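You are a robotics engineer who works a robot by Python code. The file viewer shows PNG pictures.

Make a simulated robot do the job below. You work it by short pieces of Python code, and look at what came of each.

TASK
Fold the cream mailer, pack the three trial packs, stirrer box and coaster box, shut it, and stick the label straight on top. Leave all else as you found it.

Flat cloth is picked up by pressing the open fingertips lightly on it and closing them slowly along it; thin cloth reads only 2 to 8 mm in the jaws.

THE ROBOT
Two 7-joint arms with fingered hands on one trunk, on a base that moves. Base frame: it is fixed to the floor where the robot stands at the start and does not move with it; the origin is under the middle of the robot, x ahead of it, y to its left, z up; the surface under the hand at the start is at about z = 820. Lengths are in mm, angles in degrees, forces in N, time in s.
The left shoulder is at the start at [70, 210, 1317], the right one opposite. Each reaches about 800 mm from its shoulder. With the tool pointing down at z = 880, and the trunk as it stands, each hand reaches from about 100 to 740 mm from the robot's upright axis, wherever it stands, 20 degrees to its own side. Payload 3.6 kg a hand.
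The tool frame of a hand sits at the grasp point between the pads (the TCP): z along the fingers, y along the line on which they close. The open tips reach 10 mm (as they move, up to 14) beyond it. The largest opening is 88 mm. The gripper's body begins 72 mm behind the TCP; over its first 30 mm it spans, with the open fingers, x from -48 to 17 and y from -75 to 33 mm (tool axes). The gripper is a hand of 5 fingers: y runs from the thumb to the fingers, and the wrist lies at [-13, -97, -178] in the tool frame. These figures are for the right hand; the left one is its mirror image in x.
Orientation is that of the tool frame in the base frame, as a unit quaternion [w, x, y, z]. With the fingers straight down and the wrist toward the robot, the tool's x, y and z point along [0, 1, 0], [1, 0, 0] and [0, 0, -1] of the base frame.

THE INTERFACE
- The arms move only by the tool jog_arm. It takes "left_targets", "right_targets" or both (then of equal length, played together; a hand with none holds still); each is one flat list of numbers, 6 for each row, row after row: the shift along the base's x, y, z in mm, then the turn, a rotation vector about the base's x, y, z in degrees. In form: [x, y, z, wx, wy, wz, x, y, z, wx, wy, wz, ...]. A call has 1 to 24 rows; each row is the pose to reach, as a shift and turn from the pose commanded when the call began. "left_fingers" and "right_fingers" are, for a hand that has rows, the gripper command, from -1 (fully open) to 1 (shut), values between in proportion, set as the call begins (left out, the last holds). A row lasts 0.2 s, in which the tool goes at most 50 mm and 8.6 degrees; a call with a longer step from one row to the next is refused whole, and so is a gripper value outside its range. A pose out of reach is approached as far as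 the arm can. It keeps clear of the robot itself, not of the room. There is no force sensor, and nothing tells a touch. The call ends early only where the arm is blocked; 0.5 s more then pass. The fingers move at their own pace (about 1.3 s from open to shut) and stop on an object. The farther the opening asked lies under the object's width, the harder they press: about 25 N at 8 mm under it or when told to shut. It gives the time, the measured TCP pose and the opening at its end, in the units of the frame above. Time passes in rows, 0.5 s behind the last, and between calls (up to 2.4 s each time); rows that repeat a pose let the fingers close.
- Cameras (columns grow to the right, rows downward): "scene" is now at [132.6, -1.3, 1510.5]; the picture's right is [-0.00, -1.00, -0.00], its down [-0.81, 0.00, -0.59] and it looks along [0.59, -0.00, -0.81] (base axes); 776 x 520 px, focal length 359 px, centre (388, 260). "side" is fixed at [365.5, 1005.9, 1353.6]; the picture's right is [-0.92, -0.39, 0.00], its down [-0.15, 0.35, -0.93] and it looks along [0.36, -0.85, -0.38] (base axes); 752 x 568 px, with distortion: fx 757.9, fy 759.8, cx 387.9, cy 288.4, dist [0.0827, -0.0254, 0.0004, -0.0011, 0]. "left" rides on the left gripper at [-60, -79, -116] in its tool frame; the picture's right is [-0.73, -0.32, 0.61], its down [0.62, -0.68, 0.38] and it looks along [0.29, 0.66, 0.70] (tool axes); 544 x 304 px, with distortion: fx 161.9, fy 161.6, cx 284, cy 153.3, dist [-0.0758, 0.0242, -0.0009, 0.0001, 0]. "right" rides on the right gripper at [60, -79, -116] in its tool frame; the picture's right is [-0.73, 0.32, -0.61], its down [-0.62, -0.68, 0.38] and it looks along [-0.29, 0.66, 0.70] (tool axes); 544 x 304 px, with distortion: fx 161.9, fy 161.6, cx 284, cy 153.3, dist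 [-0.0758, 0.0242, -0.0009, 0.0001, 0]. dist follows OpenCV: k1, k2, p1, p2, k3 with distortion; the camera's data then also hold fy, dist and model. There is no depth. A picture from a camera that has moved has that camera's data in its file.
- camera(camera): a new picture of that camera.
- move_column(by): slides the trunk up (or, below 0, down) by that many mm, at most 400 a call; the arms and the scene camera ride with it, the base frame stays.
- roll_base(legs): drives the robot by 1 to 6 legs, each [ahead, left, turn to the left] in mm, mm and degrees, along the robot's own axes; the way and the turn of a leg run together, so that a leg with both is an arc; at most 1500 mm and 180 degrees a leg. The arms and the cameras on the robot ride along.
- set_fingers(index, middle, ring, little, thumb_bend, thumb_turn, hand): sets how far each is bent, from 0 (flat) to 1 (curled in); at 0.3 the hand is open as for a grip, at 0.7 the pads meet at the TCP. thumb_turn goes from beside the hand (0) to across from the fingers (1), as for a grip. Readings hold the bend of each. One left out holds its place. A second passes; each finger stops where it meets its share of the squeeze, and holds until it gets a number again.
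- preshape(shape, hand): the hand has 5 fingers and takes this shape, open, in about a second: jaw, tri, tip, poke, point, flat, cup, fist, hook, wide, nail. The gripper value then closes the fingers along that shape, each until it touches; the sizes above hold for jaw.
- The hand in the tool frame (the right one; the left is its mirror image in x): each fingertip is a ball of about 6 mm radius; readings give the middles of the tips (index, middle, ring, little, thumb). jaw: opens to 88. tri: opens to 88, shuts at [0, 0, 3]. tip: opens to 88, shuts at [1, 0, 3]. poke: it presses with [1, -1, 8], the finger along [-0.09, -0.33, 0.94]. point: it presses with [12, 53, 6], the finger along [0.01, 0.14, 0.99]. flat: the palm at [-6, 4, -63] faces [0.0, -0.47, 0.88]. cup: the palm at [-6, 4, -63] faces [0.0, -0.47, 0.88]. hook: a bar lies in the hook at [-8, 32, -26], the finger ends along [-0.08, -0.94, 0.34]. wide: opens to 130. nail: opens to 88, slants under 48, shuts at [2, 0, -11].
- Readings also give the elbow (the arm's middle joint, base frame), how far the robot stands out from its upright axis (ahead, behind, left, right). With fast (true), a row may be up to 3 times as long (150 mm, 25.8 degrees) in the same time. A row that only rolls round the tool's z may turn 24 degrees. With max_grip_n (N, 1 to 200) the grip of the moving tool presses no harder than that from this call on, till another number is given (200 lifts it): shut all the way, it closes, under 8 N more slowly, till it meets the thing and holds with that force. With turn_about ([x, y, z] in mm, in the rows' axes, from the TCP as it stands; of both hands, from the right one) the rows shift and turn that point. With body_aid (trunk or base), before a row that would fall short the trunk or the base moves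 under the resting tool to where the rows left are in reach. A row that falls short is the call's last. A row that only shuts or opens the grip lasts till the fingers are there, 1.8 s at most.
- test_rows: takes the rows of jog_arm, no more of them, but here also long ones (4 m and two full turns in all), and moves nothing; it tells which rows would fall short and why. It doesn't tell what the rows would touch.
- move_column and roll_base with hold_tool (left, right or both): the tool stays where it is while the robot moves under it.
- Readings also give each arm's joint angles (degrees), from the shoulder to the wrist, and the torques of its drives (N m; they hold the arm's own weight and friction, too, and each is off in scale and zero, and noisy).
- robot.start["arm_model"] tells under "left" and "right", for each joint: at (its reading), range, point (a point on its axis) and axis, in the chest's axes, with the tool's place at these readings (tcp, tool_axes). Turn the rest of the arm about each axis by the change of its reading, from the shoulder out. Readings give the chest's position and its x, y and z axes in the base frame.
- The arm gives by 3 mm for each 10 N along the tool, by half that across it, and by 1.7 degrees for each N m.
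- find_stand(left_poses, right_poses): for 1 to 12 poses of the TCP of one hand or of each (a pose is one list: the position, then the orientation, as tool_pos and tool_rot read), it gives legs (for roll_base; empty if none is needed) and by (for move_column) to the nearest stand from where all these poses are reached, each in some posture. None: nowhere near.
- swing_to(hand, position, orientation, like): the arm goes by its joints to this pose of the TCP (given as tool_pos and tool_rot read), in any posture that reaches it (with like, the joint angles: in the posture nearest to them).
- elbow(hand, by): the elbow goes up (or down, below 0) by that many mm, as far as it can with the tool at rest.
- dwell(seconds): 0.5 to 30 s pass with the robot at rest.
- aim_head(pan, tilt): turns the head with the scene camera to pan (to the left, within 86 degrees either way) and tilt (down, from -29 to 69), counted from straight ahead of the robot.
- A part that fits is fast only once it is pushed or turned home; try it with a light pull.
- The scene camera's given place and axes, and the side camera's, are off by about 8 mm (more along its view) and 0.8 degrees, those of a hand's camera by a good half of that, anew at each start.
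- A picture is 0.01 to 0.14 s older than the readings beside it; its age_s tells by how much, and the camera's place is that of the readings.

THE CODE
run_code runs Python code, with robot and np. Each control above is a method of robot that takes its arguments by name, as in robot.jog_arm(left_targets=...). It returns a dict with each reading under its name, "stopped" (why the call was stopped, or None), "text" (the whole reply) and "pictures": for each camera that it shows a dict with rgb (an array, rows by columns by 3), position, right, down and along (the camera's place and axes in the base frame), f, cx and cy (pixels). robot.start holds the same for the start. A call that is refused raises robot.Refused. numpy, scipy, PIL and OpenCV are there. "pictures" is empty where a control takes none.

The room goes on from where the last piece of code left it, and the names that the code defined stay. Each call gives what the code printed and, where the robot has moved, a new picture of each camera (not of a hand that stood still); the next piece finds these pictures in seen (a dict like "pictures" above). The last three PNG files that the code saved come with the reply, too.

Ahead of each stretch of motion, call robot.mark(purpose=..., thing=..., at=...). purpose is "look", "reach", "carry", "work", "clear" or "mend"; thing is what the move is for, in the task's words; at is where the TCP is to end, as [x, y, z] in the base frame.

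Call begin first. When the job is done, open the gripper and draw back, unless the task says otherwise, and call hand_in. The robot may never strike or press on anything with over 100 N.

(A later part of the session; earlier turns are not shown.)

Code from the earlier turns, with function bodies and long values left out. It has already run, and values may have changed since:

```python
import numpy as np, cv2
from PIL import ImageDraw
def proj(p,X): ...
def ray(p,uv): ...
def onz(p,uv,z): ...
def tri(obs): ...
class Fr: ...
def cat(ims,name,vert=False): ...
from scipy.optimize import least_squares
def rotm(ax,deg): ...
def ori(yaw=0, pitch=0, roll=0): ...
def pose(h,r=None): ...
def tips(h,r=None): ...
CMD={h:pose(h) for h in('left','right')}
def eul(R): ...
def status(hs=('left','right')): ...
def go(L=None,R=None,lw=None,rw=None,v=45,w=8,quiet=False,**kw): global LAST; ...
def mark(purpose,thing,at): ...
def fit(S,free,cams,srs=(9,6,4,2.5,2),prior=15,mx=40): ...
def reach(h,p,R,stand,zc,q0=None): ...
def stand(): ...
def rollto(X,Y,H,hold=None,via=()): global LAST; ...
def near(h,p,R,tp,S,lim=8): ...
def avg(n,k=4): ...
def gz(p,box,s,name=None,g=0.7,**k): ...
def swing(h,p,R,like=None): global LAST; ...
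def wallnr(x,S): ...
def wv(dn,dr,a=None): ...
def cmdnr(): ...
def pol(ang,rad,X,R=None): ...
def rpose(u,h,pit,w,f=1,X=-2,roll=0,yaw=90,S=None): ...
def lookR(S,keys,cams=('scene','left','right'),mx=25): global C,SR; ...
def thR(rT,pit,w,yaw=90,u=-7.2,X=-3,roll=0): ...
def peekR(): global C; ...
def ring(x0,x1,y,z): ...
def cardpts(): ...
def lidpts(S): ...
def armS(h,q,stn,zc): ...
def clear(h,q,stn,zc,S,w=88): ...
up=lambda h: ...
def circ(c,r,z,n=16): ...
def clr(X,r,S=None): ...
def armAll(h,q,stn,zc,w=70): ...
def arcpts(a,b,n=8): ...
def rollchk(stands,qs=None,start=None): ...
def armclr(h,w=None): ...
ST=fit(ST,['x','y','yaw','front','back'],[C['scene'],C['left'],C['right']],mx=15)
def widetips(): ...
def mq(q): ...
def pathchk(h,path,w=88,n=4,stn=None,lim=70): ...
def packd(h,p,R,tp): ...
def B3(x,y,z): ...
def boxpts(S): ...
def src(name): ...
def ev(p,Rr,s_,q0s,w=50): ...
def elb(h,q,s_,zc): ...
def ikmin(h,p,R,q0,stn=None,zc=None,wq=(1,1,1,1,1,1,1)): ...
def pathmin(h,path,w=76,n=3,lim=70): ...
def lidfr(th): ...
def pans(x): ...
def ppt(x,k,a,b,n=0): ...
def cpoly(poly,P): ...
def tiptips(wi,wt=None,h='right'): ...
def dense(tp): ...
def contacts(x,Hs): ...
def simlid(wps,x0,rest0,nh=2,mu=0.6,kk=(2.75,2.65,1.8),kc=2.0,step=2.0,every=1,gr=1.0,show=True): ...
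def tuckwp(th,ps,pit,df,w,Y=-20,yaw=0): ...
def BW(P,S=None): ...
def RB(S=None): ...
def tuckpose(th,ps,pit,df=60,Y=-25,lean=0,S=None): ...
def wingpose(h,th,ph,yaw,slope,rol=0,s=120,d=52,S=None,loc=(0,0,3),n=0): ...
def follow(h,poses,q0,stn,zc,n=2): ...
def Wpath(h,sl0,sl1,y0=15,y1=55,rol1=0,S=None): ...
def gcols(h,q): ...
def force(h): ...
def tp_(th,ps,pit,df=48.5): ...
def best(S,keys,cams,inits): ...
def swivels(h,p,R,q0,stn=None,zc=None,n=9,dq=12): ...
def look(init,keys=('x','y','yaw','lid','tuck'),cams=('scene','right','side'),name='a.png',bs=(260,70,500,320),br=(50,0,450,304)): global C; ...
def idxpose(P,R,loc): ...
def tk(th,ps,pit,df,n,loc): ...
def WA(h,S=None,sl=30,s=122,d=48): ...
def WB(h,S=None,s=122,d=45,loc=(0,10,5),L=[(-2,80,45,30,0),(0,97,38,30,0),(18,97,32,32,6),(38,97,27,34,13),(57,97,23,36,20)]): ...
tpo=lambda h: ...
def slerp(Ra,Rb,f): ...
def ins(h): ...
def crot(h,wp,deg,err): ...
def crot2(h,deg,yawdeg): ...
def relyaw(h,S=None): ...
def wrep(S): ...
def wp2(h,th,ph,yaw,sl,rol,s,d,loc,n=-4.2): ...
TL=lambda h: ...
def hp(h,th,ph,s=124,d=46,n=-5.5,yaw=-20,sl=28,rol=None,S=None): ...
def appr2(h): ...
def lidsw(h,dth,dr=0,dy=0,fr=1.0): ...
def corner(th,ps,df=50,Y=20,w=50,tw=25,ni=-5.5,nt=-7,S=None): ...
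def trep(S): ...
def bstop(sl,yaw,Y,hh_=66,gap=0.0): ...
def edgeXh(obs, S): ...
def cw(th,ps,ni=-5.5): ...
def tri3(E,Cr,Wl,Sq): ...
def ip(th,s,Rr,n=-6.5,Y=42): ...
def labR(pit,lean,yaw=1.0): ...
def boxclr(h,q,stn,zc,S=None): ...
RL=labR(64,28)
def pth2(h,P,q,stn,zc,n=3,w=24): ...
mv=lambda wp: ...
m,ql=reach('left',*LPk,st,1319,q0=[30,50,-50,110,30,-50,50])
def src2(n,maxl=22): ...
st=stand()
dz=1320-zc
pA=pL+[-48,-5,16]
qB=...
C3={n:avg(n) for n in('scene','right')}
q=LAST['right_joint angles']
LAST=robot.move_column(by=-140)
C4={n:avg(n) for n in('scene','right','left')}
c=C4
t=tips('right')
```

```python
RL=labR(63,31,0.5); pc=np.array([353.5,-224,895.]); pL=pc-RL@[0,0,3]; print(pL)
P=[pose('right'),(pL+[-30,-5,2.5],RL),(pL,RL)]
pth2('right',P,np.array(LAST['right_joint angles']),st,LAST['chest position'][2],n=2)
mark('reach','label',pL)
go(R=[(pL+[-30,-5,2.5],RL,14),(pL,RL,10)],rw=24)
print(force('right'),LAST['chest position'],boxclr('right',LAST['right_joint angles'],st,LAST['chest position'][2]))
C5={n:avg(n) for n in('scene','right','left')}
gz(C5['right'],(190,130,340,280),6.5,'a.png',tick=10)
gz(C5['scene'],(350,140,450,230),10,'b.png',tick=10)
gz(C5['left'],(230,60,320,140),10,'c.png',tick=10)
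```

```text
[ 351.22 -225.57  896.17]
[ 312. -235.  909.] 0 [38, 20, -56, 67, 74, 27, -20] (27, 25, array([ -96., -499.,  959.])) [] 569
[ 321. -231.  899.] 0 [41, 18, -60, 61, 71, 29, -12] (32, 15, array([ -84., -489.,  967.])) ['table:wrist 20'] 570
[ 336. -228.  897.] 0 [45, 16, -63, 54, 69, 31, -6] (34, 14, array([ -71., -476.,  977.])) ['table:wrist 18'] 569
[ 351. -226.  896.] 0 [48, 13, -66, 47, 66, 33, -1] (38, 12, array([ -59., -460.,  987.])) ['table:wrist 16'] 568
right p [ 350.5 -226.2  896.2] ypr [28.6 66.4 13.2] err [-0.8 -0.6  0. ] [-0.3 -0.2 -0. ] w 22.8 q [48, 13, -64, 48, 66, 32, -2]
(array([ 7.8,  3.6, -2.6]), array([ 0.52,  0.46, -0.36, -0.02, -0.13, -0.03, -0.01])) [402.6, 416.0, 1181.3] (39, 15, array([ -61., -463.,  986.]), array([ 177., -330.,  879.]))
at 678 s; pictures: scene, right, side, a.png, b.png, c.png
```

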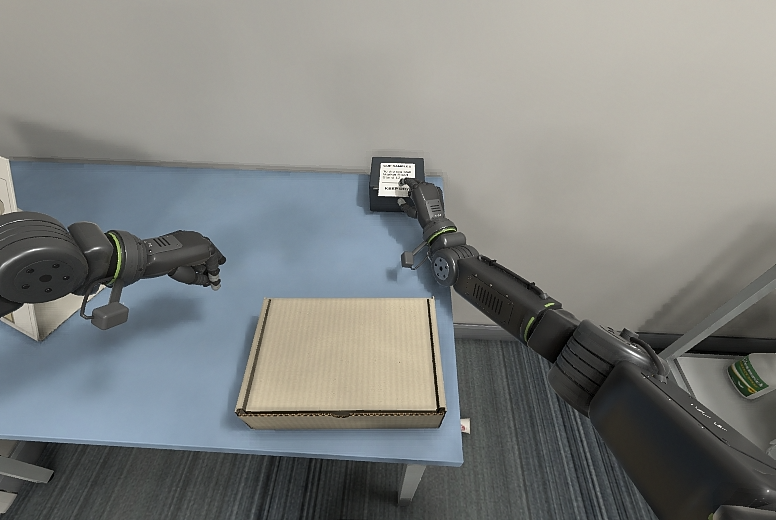

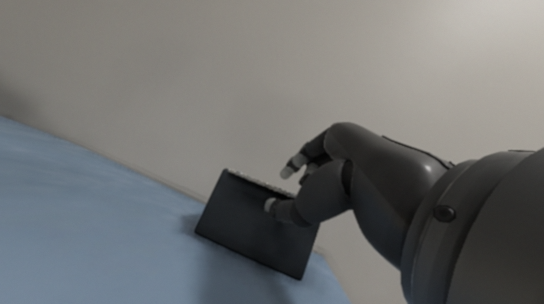

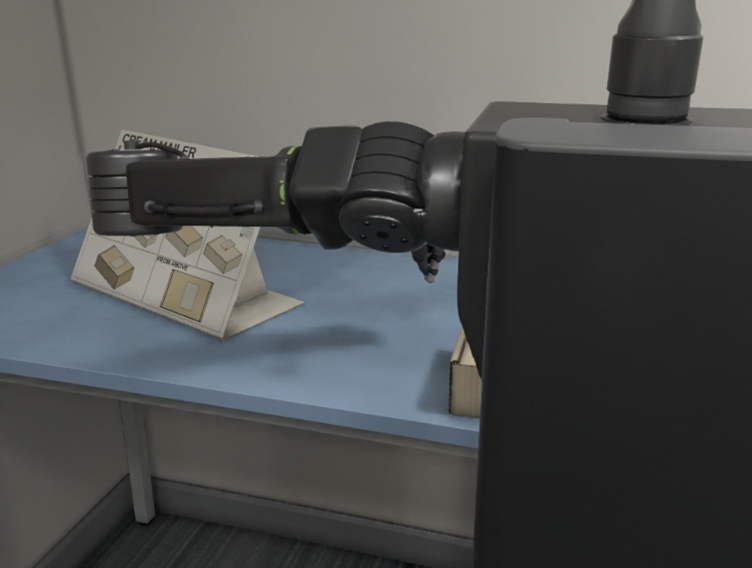

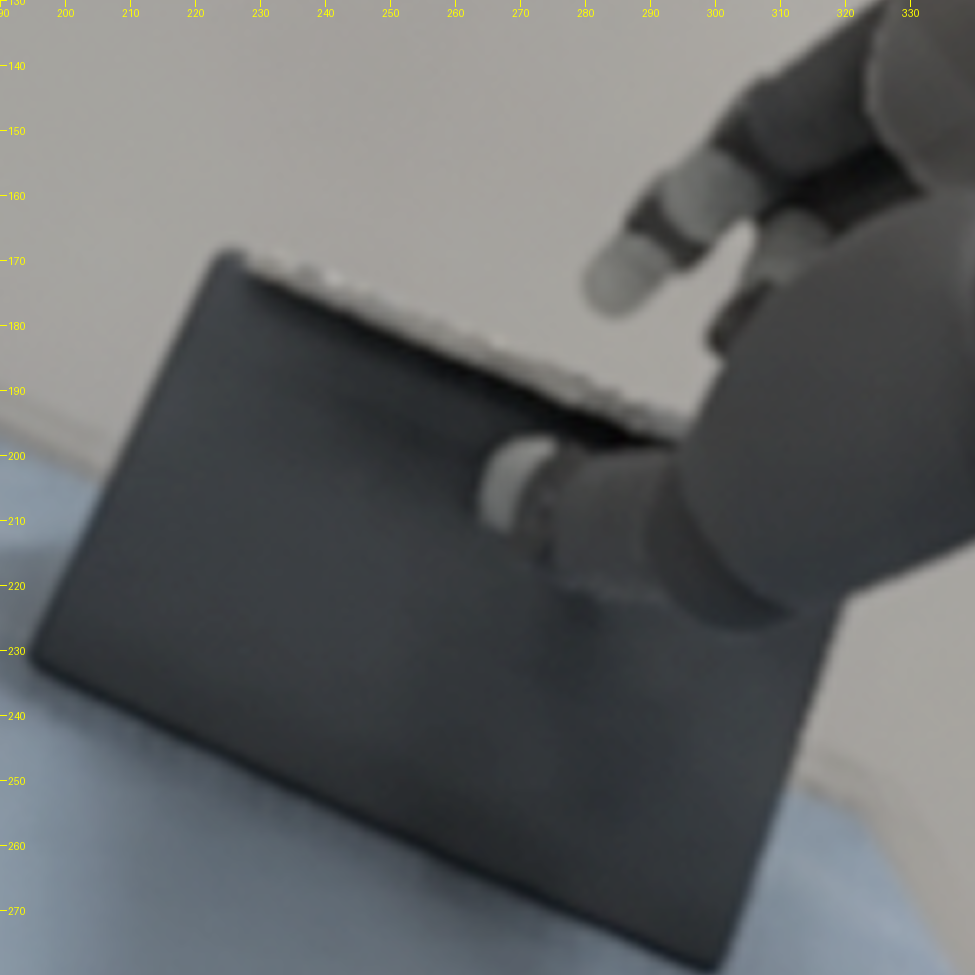

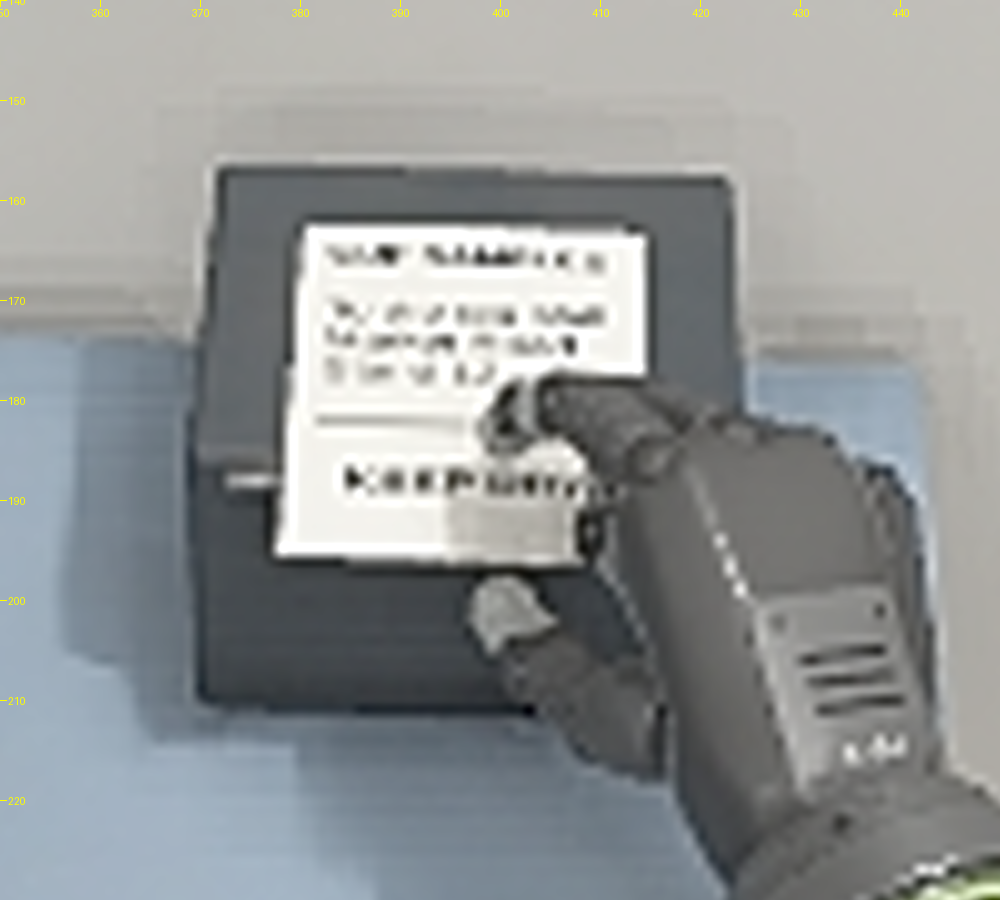

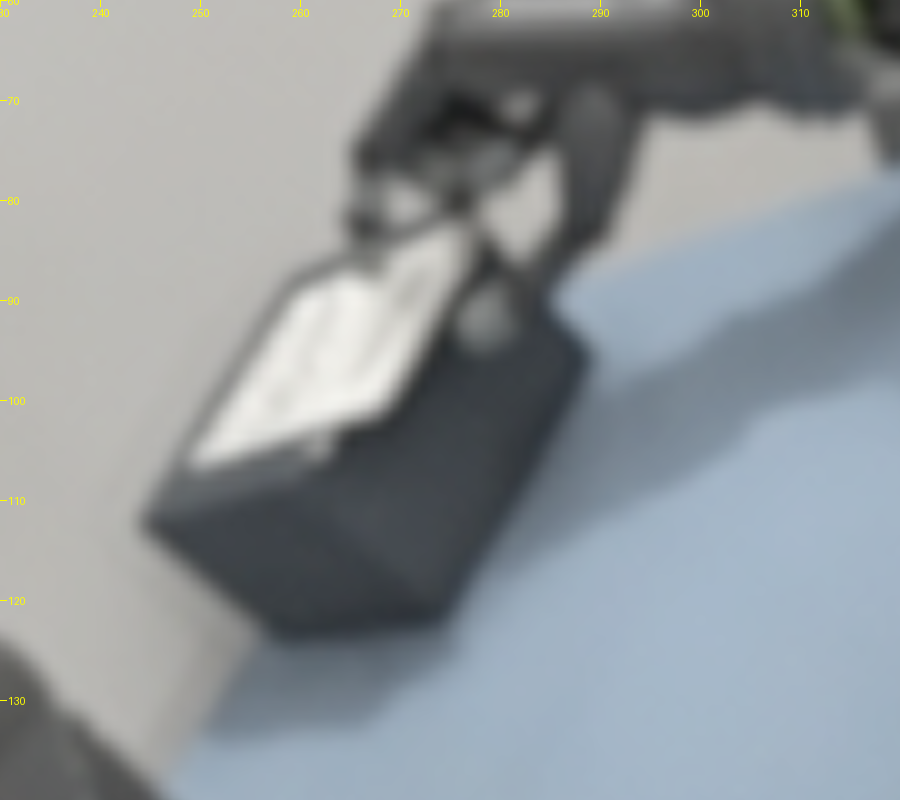

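```python
mark('work','label',pL)
go(R=[(pL,RL)],rw=0,max_grip_n=12)
print(force('right'),LAST['right_fingertips'][0],LAST['right_fingertips'][4])
def labviews(br=(190,130,340,280),bs=(350,140,450,230),bl_=(230,60,320,140)):
    C={n:avg(n) for n in('scene','right','left')}
    ims=[gz(C['right'],br,660/(br[3]-br[1]),tick=10),gz(C['scene'],bs,660/(bs[3]-bs[1]),tick=10)]
    cat(ims,'a.png'); gz(C['left'],bl_,660/(bl_[3]-bl_[1]),'b.png',tick=10); return C
C6=labviews()
```

```text
right p [ 351.2 -226.1  896.7] ypr [28.7 66.6 13.1] err [-0.1 -0.6  0.5] [-0.3 -0.3 -0. ] w 0.0 q [48, 13, -64, 48, 66, 32, -2]
(array([ 6.6,  3.3, -5.6]), array([ 0.53,  0.52, -0.33, -0.01, -0.16, -0.04,  0.01])) [1.1, 3.8, 3.5] [-0.2, -4.7, 1.2]
at 681 s; pictures: scene, right, side, a.png, b.png
```

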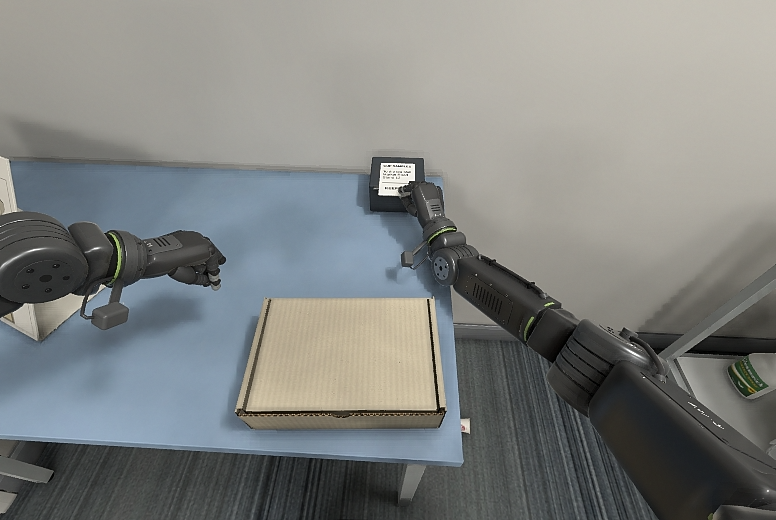

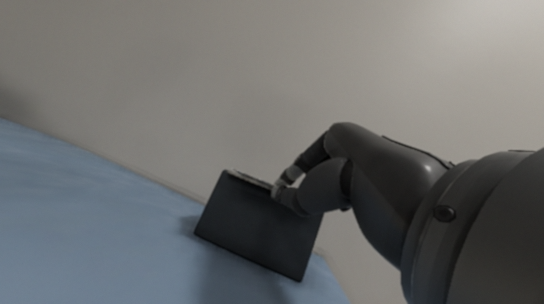

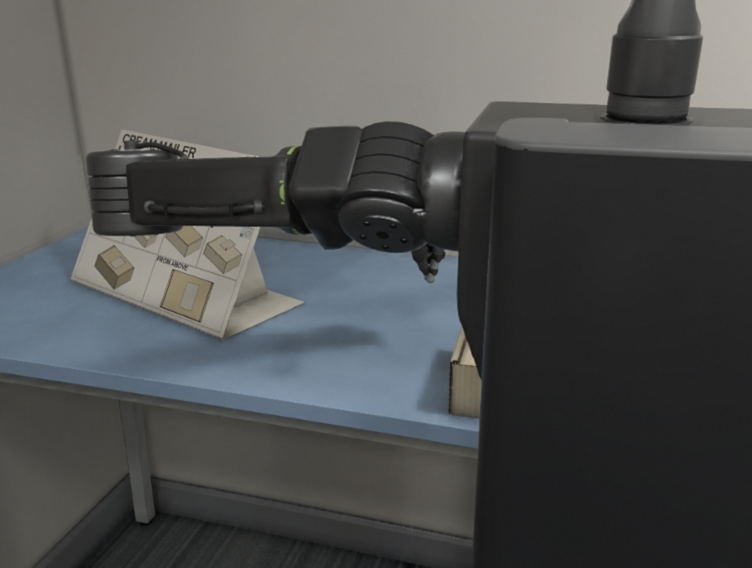

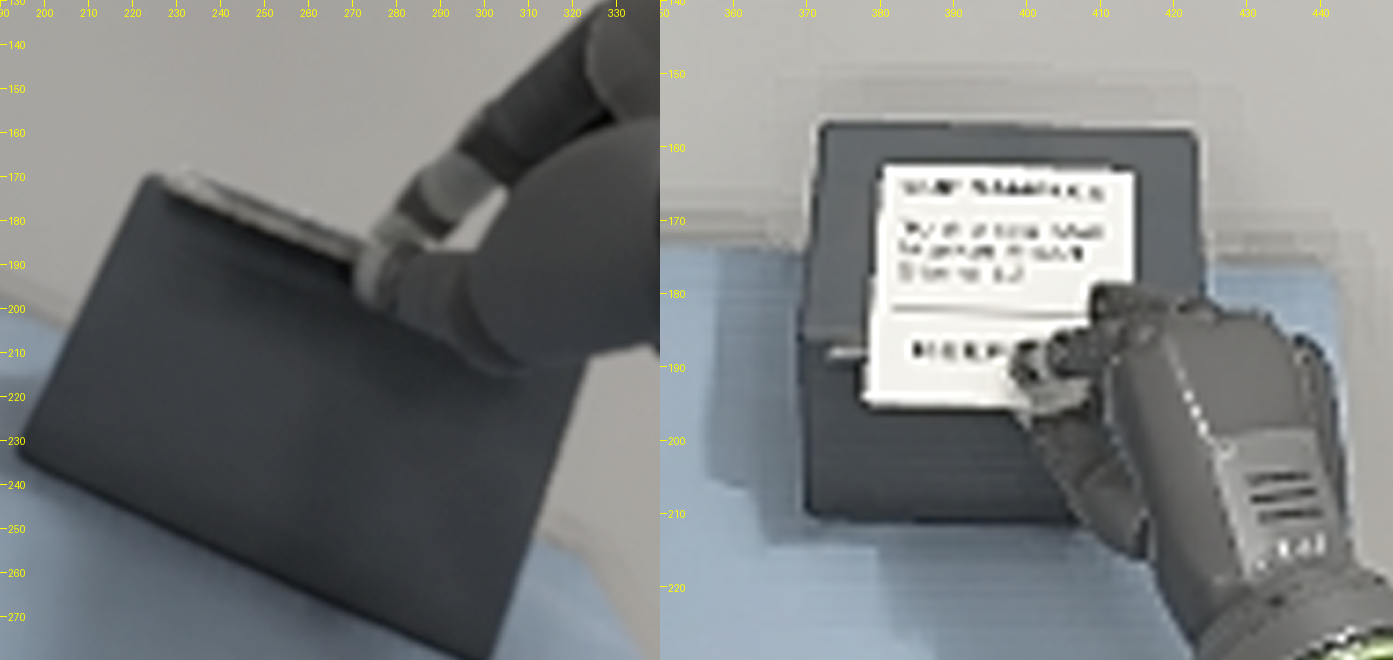

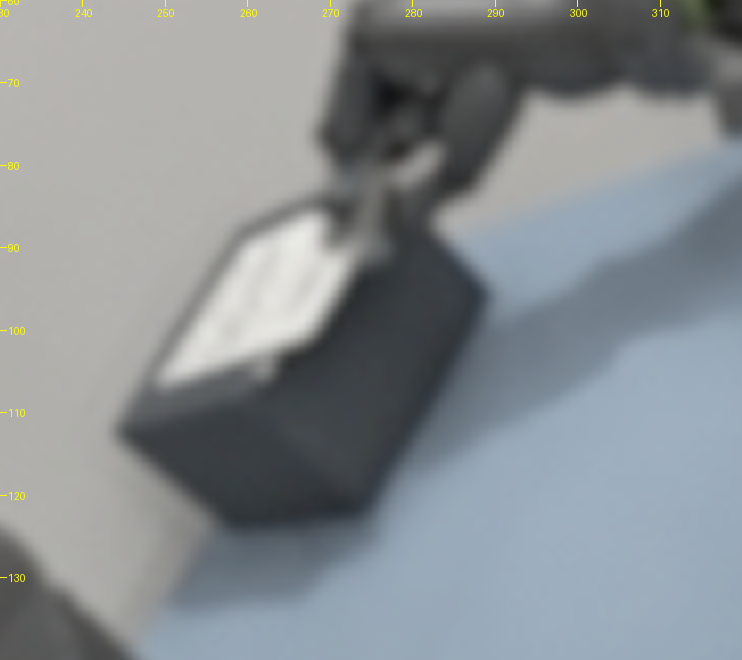

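```python
mark('work','label',pL+[-14,0,16])
go(R=[(pL+[-14,0,16],RL,4)],rw=0)
print(force('right'),LAST['right_fingertips'][0],LAST['right_fingertips'][4])
C7=labviews()
```

```text
right p [ 336.5 -225.1  910.8] ypr [28.5 66.5 13.1] err [-0.7  0.5 -1.4] [-0.3 -0.2 -0.2] w 0.0 q [44, 16, -59, 58, 70, 28, -11]
(array([ 5.3,  2.7, -2.3]), array([ 0.18,  1.02,  0.27,  0.44,  0.05, -0.23, -0.08])) [0.9, 3.0, 2.9] [1.3, -5.6, 1.8]
at 684 s; pictures: scene, right, side, a.png, b.png
```

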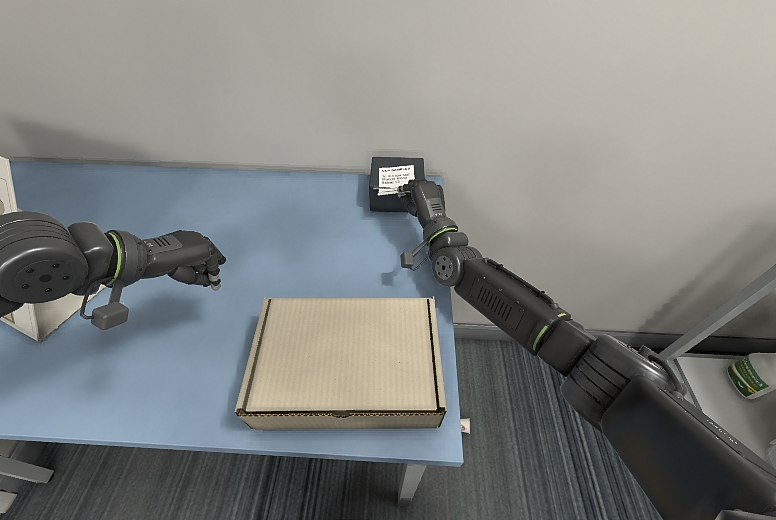

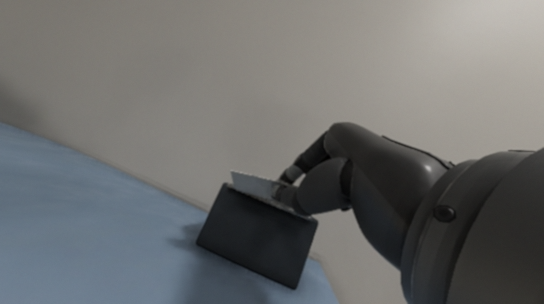

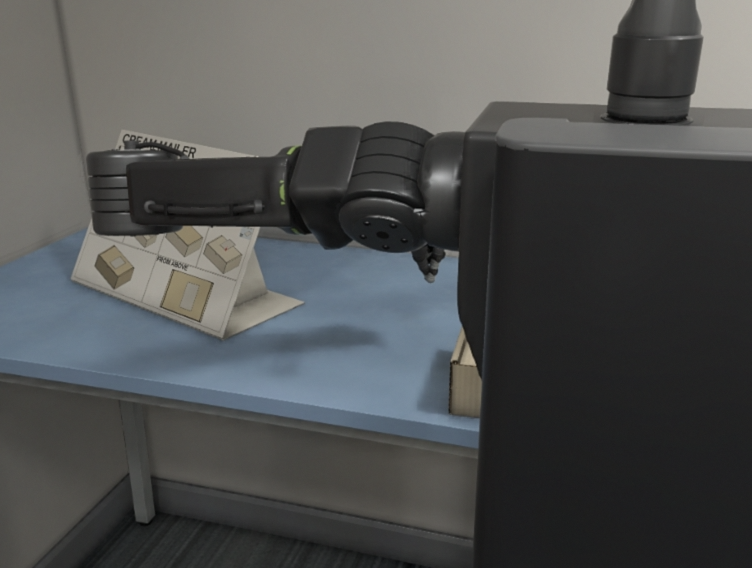

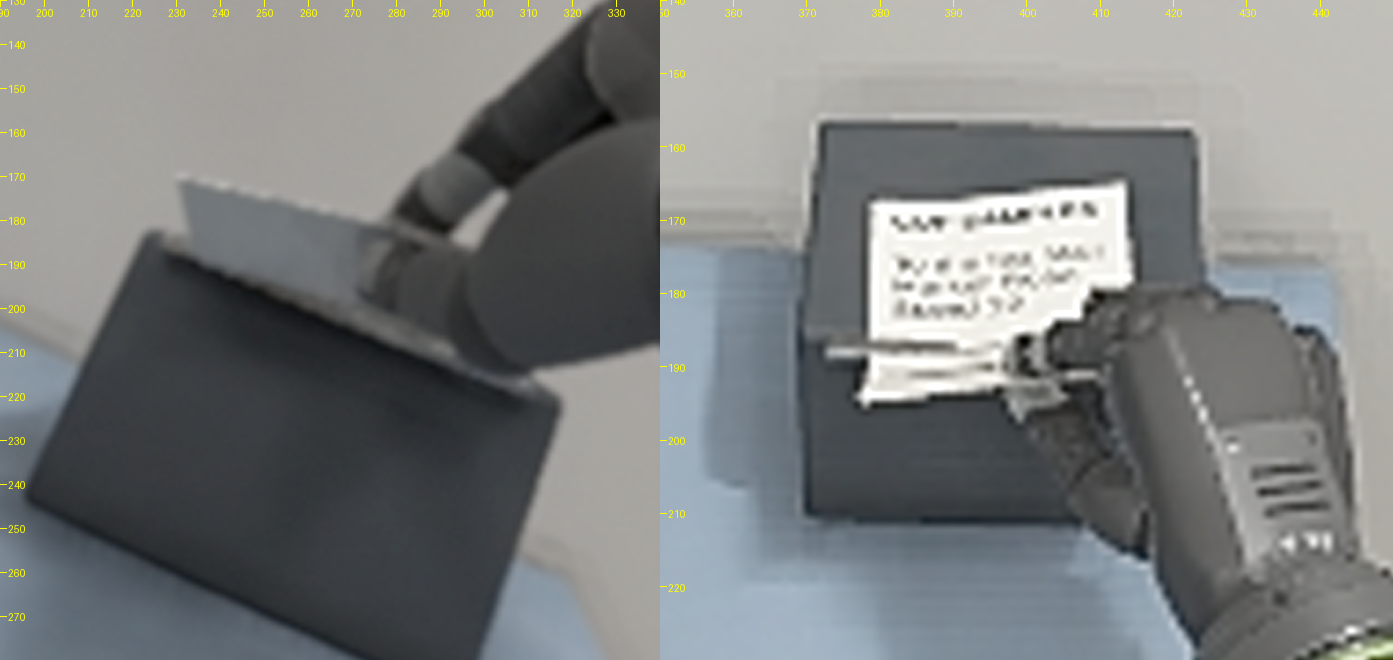

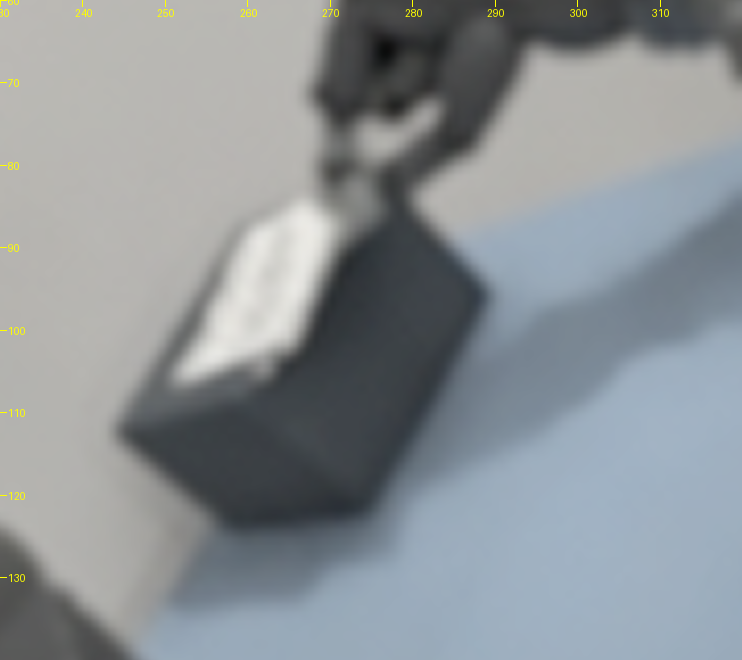

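```python
mark('carry','label',[250,-226,1000])
P=[pose('right'),(pL+[-40,0,60],RL),(np.array([250,-226,1000.]),RL)]
pth2('right',P,np.array(LAST['right_joint angles']),st,LAST['chest position'][2],n=2)
go(R=[(pL+[-40,0,60],RL,12),((250,-226,1000),RL,20)],rw=0)
print(force('right'),LAST['right_fingertips'][0],LAST['right_fingertips'][4])
C8=labviews(br=(180,130,340,290),bs=(350,110,470,230),bl_=(220,20,320,120))
```

```text
[ 324. -225.  933.] 0 [40, 18, -53, 67, 75, 22, -21] (31, 49, array([ -88., -491.,  964.])) [] 557
[ 311. -226.  956.] 0 [36, 18, -46, 76, 83, 17, -34] (33, 72, array([-103., -495.,  952.])) [] 552
[ 281. -226.  978.] 0 [35, 24, -49, 88, 107, 21, -55] (32, 94, array([-112., -523.,  954.])) [] 548
[ 250. -226. 1000.] 0 [35, 29, -53, 98, 120, 27, -66] (47, 116, array([-116., -549.,  964.])) [] 541
right p [ 250.1 -224.9  998.7] ypr [28.5 66.5 13.1] err [ 0.1  1.1 -1.3] [-0.3 -0.2 -0.2] w 0.0 q [30, 26, -46, 99, 123, 23, -75]
(array([ 0.7,  0.3, -0.5]), array([ 0.08,  0.36,  0.28, -0.02,  0.09, -0.12, -0.06])) [2.2, 1.4, 3.0] [0.4, -5.1, 1.6]
at 690 s; pictures: scene, right, side, a.png, b.png
```

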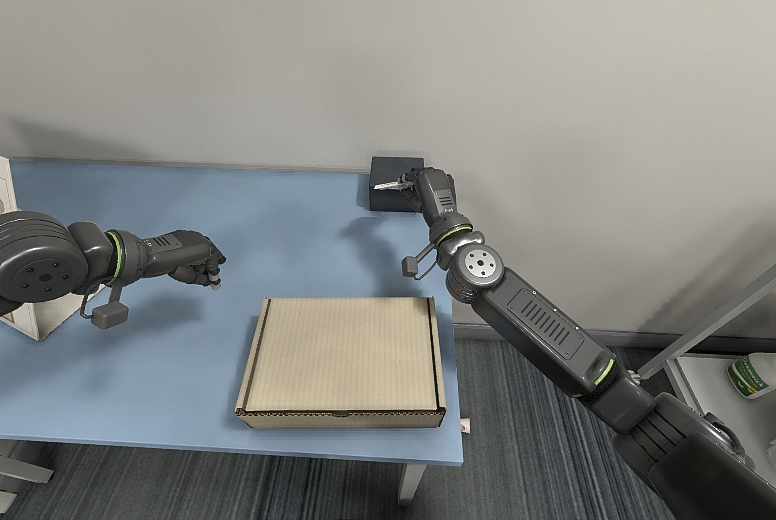

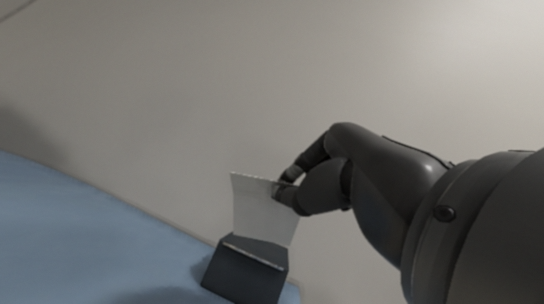

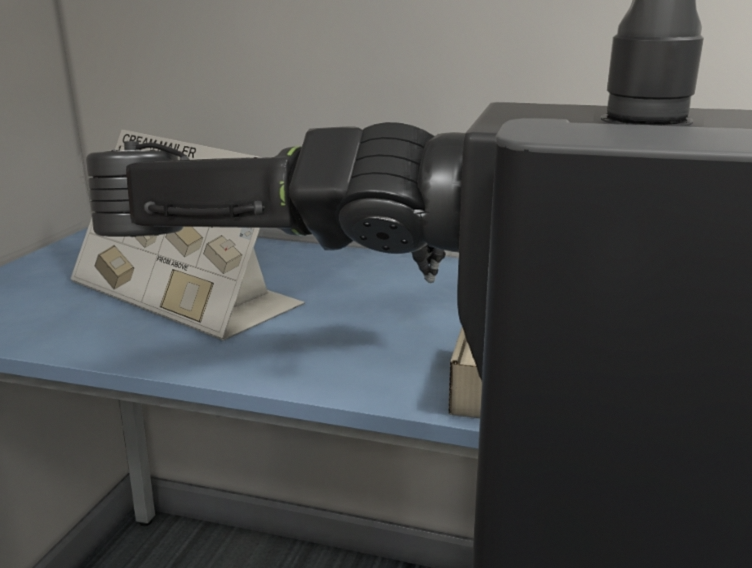

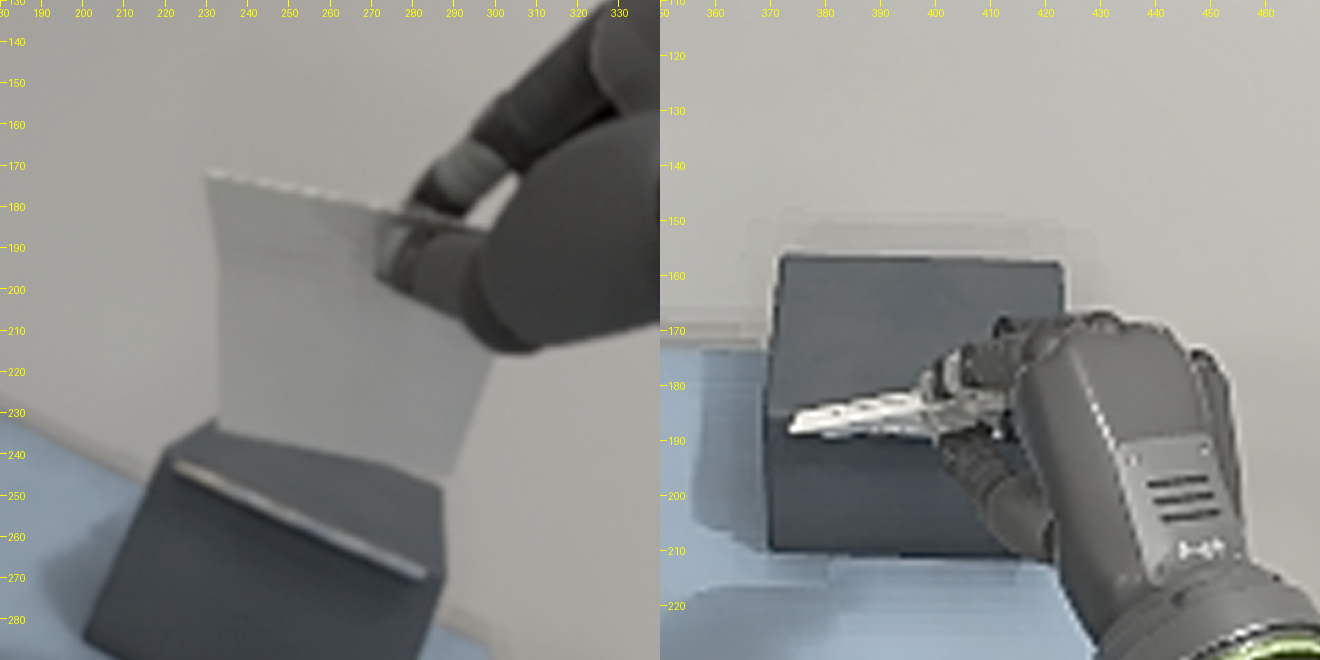

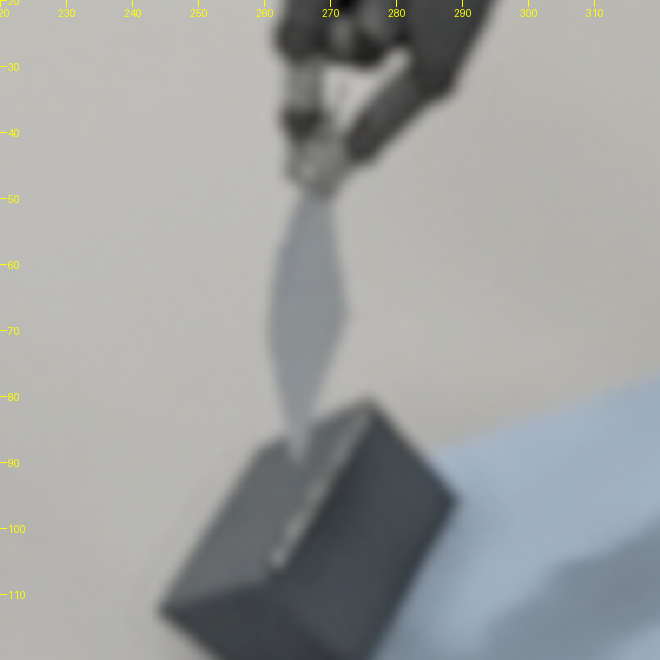

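```python
LW,LL=76.,114.
def labpts(x,N=4):
    # x: near-edge centre (3), yaw,pitch(down),roll, bends...
    Rm=rotm([0,0,1],x[3])@rotm([0,1,0],x[4])@rotm([1,0,0],x[5]); p=np.array(x[:3],float); Lf=[];Rt=[];Rs=[]
    for i in range(N+1):
        Lf.append(p+Rm@[0,LW/2,0]); Rt.append(p-Rm@[0,LW/2,0])
        if i<N:
            if i>0: Rm=Rm@rotm([0,1,0],x[5+i])
            Rs.append(Rm); p=p+Rm@[LL/N,0,0]
    return np.array(Lf),np.array(Rt),Rs
def dline(c,P,uv):
    u=proj(c,np.array(P)); best=1e9
    for a,b in zip(u[:-1],u[1:]):
        t=np.clip(np.dot(np.array(uv)-a,b-a)/np.dot(b-a,b-a),0,1); e=np.array(uv)-(a+t*(b-a))
        if np.linalg.norm(e)<abs(best): best=np.linalg.norm(e)*np.sign((b-a)[0]*e[1]-(b-a)[1]*e[0])
    return best
def labfit(obs,x0,pin=None,wb=0.05):
    def f(x):
        Lf,Rt,Rs=labpts(x); K={'NL':Lf[0],'NR':Rt[0],'FL':Lf[-1],'FR':Rt[-1]}; E={'L':Lf,'R':Rt,'N':np.linspace(Lf[0],Rt[0],4),'F':np.linspace(Lf[-1],Rt[-1],4)}; r=[]
        for c,k,uv,w in obs:
            if k in K: r+=list(w*(proj(c,K[k][None])[0]-uv))
            else: r.append(w*dline(c,E[k],uv))
        if pin is not None: r.append(0.5*np.dot(pin-x[:3],Rs[0][:,2]))
        return np.r_[r,wb*np.diff(x[6:]),0.3*wb*np.array(x[6:])]
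    s=least_squares(f,x0); print('cost',round(s.cost,2),np.round(s.fun,1)); return s.x
c=C8; t=tips('right'); pin=(t[0]+t[4])/2; print(pin)
obs=[(c['right'],'NL',(229.8,171.8),1),(c['right'],'N',(270,180.3),1),(c['right'],'N',(297,185.5),1),(c['right'],'L',(233,192.3),1),(c['right'],'L',(233.3,213),1),(c['right'],'FL',(233,234),1),(c['right'],'FR',(289.5,245),1),(c['right'],'R',(299.5,218),1),
     (c['scene'],'NL',(373,188.8),1),(c['left'],'FL',(265,90.5),.5),(c['left'],'FR',(272.7,68),.5),(c['left'],'NL',(260.3,68),.5)]
xl=labfit(obs,[240,-215,1005,0,30,-10,5,5,5],pin); print(xl.round(1))
Lf,Rt,Rs=labpts(xl); print(Lf.round(1),Rt.round(1)); print('pinch in label',(Rs[0].T@(pin-xl[:3])).round(1))
def labover(c,x,box,s,g=0.7):
    I=gz(c,box,s,g=g,tick=10); d=ImageDraw.Draw(I); Lf,Rt,_=labpts(x); u=(proj(c,np.r_[Lf,Rt[::-1],Lf[:1]])-box[:2])*s
    d.line([tuple(a) for a in u],fill=(255,0,0))
    for a in u: d.ellipse([a[0]-2,a[1]-2,a[0]+2,a[1]+2],outline=(0,255,0))
    return I
cat([labover(c['right'],xl,(215,155,315,255),7),labover(c['scene'],xl,(365,160,435,210),14)],'a.png'); labover(c['left'],xl,(240,30,300,100),10).save('b.png')
```

```text
[ 250.42 -222.61  996.45]
cost 10.08 [-0.8  0.4 -0.2 -0.2 -0.5  0.2  0.2  0.1  0.3  0.2 -0.2  0.1 -0.8 -0.6  0.6 -0.6  0.4  0.1 -4.  -0.7 -0.1 -0.1  0.1  0.1  0.1]
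[ 240.6 -214.4 1001.6   -0.9   28.3  -12.1    9.1    6.4    4. ]
[[ 237.4 -177.2  994.6]
 [ 262.5 -177.6  981.1]
 [ 285.2 -178.9  963.8]
 [ 305.8 -180.8  944.2]
 [ 325.  -183.1  923.3]] [[ 243.8 -251.6 1008.6]
 [ 268.8 -252.   995. ]
 [ 291.5 -253.3  977.8]
 [ 312.1 -255.3  958.2]
 [ 331.3 -257.5  937.3]]
pinch in label [11.2 -7.9 -1.5]
at 690 s; pictures: a.png, b.png
```

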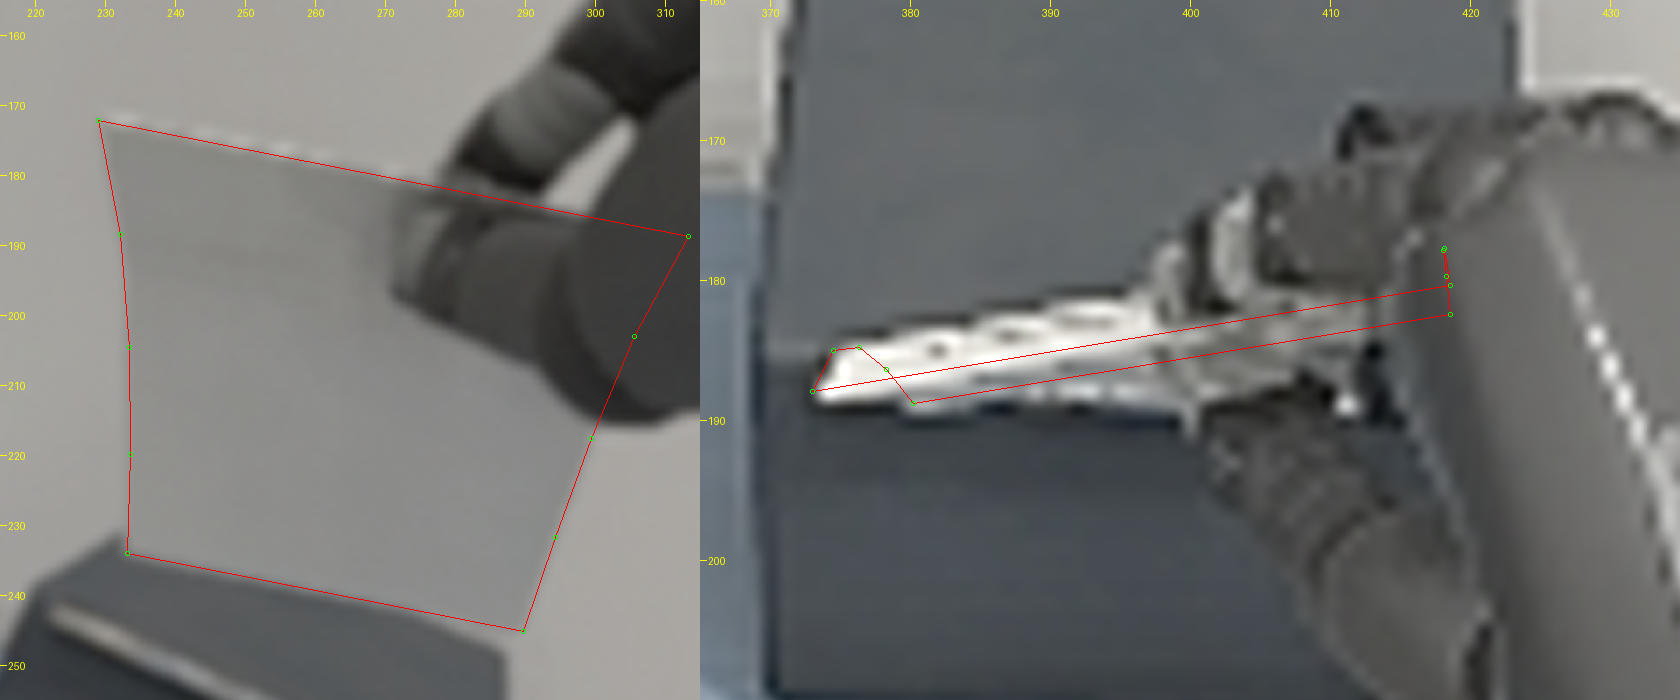

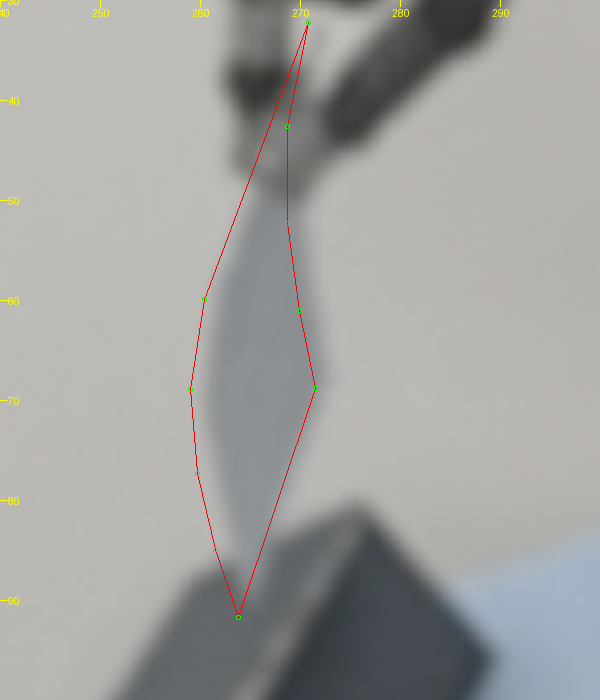

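```python
obs[-1]=(c['left'],'L',(260.3,68),.5)
xl=labfit(obs,xl,pin); print(xl.round(1))
Lf,Rt,Rs=labpts(xl); pr,Rr=pose('right')
Rlab=Rr.T@Rs[0]; plab=Rr.T@(xl[:3]-pr)   # first segment in the tool frame
print(Rlab.round(2),plab.round(1))
def handfor(pn,pitch,yaw,roll=0):
    R1=rotm([0,0,1],yaw)@rotm([0,1,0],pitch)@rotm([1,0,0],roll); Rh=R1@Rlab.T
    return np.array(pn,float)-Rh@plab,Rh
S2=fit(dict(ST),['x','y','yaw'],[c['scene'],c['left']]); print({k:S2[k] for k in('x','y','yaw')})
for pit in(15,22,28):
    p_,R_=handfor(BW([-52,-22,78+26]),pit,3.2); print(pit,p_.round(),eul(R_).round(),(p_+R_@[-13,-97,-178]).round(),near('right',p_,R_,tiptips(0),ST,25))
p1,R1=handfor(BW([-52,-22,78+26]),22,3.2); p0_,R0h=handfor(BW([-40,-22,78+85]),22,3.2)
LP=[(BW([42,-22,86]),ori(-60,12)),(BW([-45,-22,86]),ori(-60,12))]
qn=LAST['right_joint angles']
for s_ in[(-480,-180,2),(-540,-200,2),(-600,-200,2),(-560,-120,2),(-620,-120,2),(-580,-60,2),(-580,-260,2)]:
    for zc in(1120,1181,1240):
        a=reach('right',p1,R1,s_,zc,q0=[20,20,-40,100,90,25,-50]); b=reach('right',p0_,R0h,s_,zc,q0=[20,20,-40,100,90,25,-50]); l=[reach('left',*x,s_,zc,q0=ql) for x in LP]
        print(s_,zc,round(a[0]),a[1],round(b[0]),b[1],[round(x[0]) for x in l],l[0][1])
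```

```text
cost 0.98 [-0.3  0.   0.1 -0.1 -0.3  0.3 -0.3 -0.1  0.3  0.2  0.2  0.7 -0.1 -0.5  0.4 -0.5  0.3 -0.3 -0.3  0.1 -0.1  0.1  0.1  0.1]
[ 238.5 -215.6 1001.9   -0.1   28.4  -11.8    7.     8.2    6.1]
[[-0.52  0.84  0.15]
 [-0.03 -0.2   0.98]
 [ 0.86  0.5   0.13]] [14.  -2.3 -5.3]
{'x': -6.0, 'y': -154.8, 'yaw': 3.8}
15 [ -48. -188.  923.] [32. 84. 16.] [-212. -279.  845.] ['front:thumb--2', 'lid:thumb-1', 'tuck:thumb+1', 'feR:palm+19', 'sideR:palm+20', 'stripR:palm-16', 'innR:palm-17', 'wingR:palm+23']
22 [ -48. -188.  922.] [30. 77. 20.] [-220. -279.  865.] ['front:thumb-2', 'lid:thumb-4', 'tuck:thumb-4', 'feR:palm+22', 'sideR:palm+23', 'stripR:palm-20', 'innR:palm-20']
28 [ -49. -188.  921.] [28. 72. 22.] [-226. -279.  882.] ['front:thumb+5', 'lid:thumb-7', 'tuck:thumb-7', 'stripR:palm-23', 'innR:palm-24']
(-480, -180, 2) 1120 20 [-5, 26, -44, 124, 80, 32, -53] 12 [3, 27, -45, 132, 104, 35, -74] [37, 19] [74, 37, -81, 105, 72, -44, 8]
(-480, -180, 2) 1181 32 [-6, 25, -45, 112, 62, 37, -34] 22 [-3, 25, -43, 122, 80, 32, -52] [39, 23] [63, 35, -78, 102, 66, -42, 3]
(-480, -180, 2) 1240 39 [-7, 21, -44, 99, 48, 42, -19] 33 [-4, 24, -45, 111, 63, 36, -34] [41, 29] [53, 32, -73, 96, 62, -40, -4]
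(-540, -200, 2) 1120 30 [5, 21, -44, 114, 84, 30, -53] 24 [14, 23, -46, 120, 108, 34, -72] [36, 32] [74, 33, -78, 90, 84, -45, -10]
(-540, -200, 2) 1181 42 [4, 20, -46, 102, 66, 35, -34] 33 [7, 20, -44, 111, 84, 30, -51] [39, 35] [65, 31, -74, 86, 79, -42, -15]
(-540, -200, 2) 1240 40 [4, 17, -47, 89, 52, 41, -18] 43 [6, 20, -46, 101, 67, 35, -33] [41, 41] [56, 28, -70, 80, 77, -40, -22]
(-600, -200, 2) 1120 41 [15, 19, -43, 103, 84, 29, -47] 35 [22, 21, -45, 109, 108, 31, -65] [33, 37] [75, 24, -75, 70, 93, -48, -25]
(-600, -200, 2) 1181 41 [14, 18, -47, 92, 67, 35, -28] 42 [17, 19, -44, 100, 84, 29, -44] [36, 39] [67, 22, -71, 66, 89, -45, -31]
(-600, -200, 2) 1240 38 [14, 15, -48, 79, 53, 41, -13] 41 [16, 18, -47, 90, 67, 35, -27] [40, 41] [62, 19, -72, 58, 92, -41, -40]
(-560, -120, 2) 1120 29 [2, 30, -34, 115, 79, 25, -37] 22 [11, 35, -37, 122, 106, 29, -59] [37, 36] [76, 19, -79, 78, 80, -44, -6]
(-560, -120, 2) 1181 40 [3, 30, -40, 104, 63, 34, -20] 31 [3, 28, -32, 113, 76, 23, -34] [39, 38] [67, 17, -76, 74, 76, -42, -11]
(-560, -120, 2) 1240 41 [2, 25, -40, 91, 47, 40, -6] 42 [4, 28, -37, 102, 59, 31, -17] [37, 40] [60, 14, -73, 68, 74, -39, -19]
(-620, -120, 2) 1120 40 [11, 25, -32, 104, 72, 21, -28] 34 [19, 30, -36, 110, 104, 23, -53] [32, 37] [77, 9, -75, 54, 91, -47, -26]
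(-620, -120, 2) 1181 49 [12, 26, -38, 93, 58, 31, -12] 43 [13, 25, -33, 101, 71, 21, -26] [29, 39] [70, 6, -72, 49, 88, -44, -33]
(-620, -120, 2) 1240 42 [12, 21, -39, 79, 44, 39, 2] 48 [14, 25, -39, 90, 57, 31, -10] [24, 40] [64, 1, -68, 39, 89, -41, -44]
(-580, -60, 2) 1120 32 [0, 34, -24, 112, 66, 21, -17] 25 [6, 37, -24, 119, 98, 19, -45] [29, 37] [77, 6, -80, 63, 82, -44, -9]
(-580, -60, 2) 1181 43 [1, 34, -31, 101, 52, 31, -4] 34 [2, 33, -25, 110, 64, 20, -14] [27, 37] [70, 4, -77, 59, 78, -40, -15]
(-580, -60, 2) 1240 40 [4, 31, -36, 88, 45, 41, 4] 45 [4, 33, -32, 99, 53, 31, -3] [24, 35] [63, 1, -75, 50, 79, -37, -24]
(-580, -260, 2) 1120 36 [17, 13, -52, 101, 88, 35, -55] 37 [24, 14, -52, 107, 106, 36, -71] [33, 37] [73, 35, -74, 78, 96, -48, -28]
(-580, -260, 2) 1181 35 [16, 12, -53, 90, 72, 39, -37] 36 [19, 13, -52, 98, 87, 35, -52] [35, 39] [64, 32, -70, 75, 92, -46, -33]
(-580, -260, 2) 1240 32 [15, 9, -54, 76, 58, 45, -22] 35 [18, 12, -54, 87, 72, 39, -36] [39, 42] [59, 29, -69, 68, 94, -42, -41]
at 690 s; pictures: none, as the robot has not moved
```

```python
S1=(-525,-185,2.2); zc=LAST['chest position'][2]
rollchk([S1])
F0=Fr(*st);F1=Fr(*S1); pr,Rr=pose('right'); p1=F1.w(F0.l(pr)); R1=F1.R@F0.R.T@Rr; print(p1)
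pH,RH=handfor(BW([-34,-22,78+98]),30,3.4); pD,RD=handfor(BW([-50,-22,78+34]),30,3.4)
print(pH,eul(RH),pD)
qe=pth2('right',[(p1,R1),(pH,RH),(pD,RD)],np.array(LAST['right_joint angles']),S1,zc,w=0)
print(reach('right',pD,RD,S1,zc,q0=qe))
```

```text
{('left', 'box'): (58, [-392, -213, 2]), ('right', 'box'): (39, [-525, -185, 2]), 'leg': (51, [-392, -213, 2])}
[  98.58 -193.49  998.7 ]
[ -30.78 -186.74  992.31] [27.21 69.71 23.09] [ -46.75 -187.69  928.31]
[  55. -191.  997.] 0 [23, 27, -46, 107, 121, 27, -74] (33, 101, array([-311., -508.,  930.])) [] 509
[  12. -189.  994.] 0 [17, 27, -46, 115, 117, 32, -73] (54, 107, array([-342., -512.,  917.])) [] 516
[ -31. -187.  992.] 0 [10, 27, -47, 121, 112, 35, -72] (88, 119, array([-376., -513.,  907.])) [] 525
[ -36. -187.  971.] 0 [7, 27, -47, 118, 105, 35, -65] (85, 104, array([-386., -513.,  905.])) [] 528
[ -41. -187.  950.] 0 [6, 27, -48, 116, 98, 35, -58] (85, 92, array([-393., -515.,  904.])) [] 531
[ -47. -188.  928.] 0 [6, 28, -50, 113, 92, 37, -52] (89, 81, array([-396., -517.,  904.])) ['front:thumb+14', 'lid:thumb-16', 'tuck:thumb-16'] 534
(np.float64(31.28197348042363), [0, 23, -43, 113, 87, 29, -51])
at 690 s; pictures: none, as the robot has not moved
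```

```python
mark('carry','label',pH)
rollto(*S1); st=stand()
go(R=[(pH,RH,25)],rw=0,w=4)
print(LAST['right_fingertips'][0],LAST['right_fingertips'][4])
C9={n:avg(n) for n in('scene','right','left','side')}
gz(C9['right'],(130,120,380,304),5,'a.png',tick=10)
gz(C9['scene'],(250,200,500,380),5,'b.png',tick=10)
gz(C9['left'],(240,0,480,200),5,'c.png',tick=10)
```

```text
stand [-528.8 -182.5    2. ] None
right p [ -30.9 -186.5  994.1] ypr [27.  69.7 23.1] err [-0.2  0.3  1.8] [ 0.   0.  -0.2] w 0.0 q [10, 28, -47, 122, 113, 36, -72]
[2.2, 1.4, 3.0] [0.8, -4.4, 2.0]
at 696 s; pictures: scene, right, left, side, a.png, b.png, c.png
```

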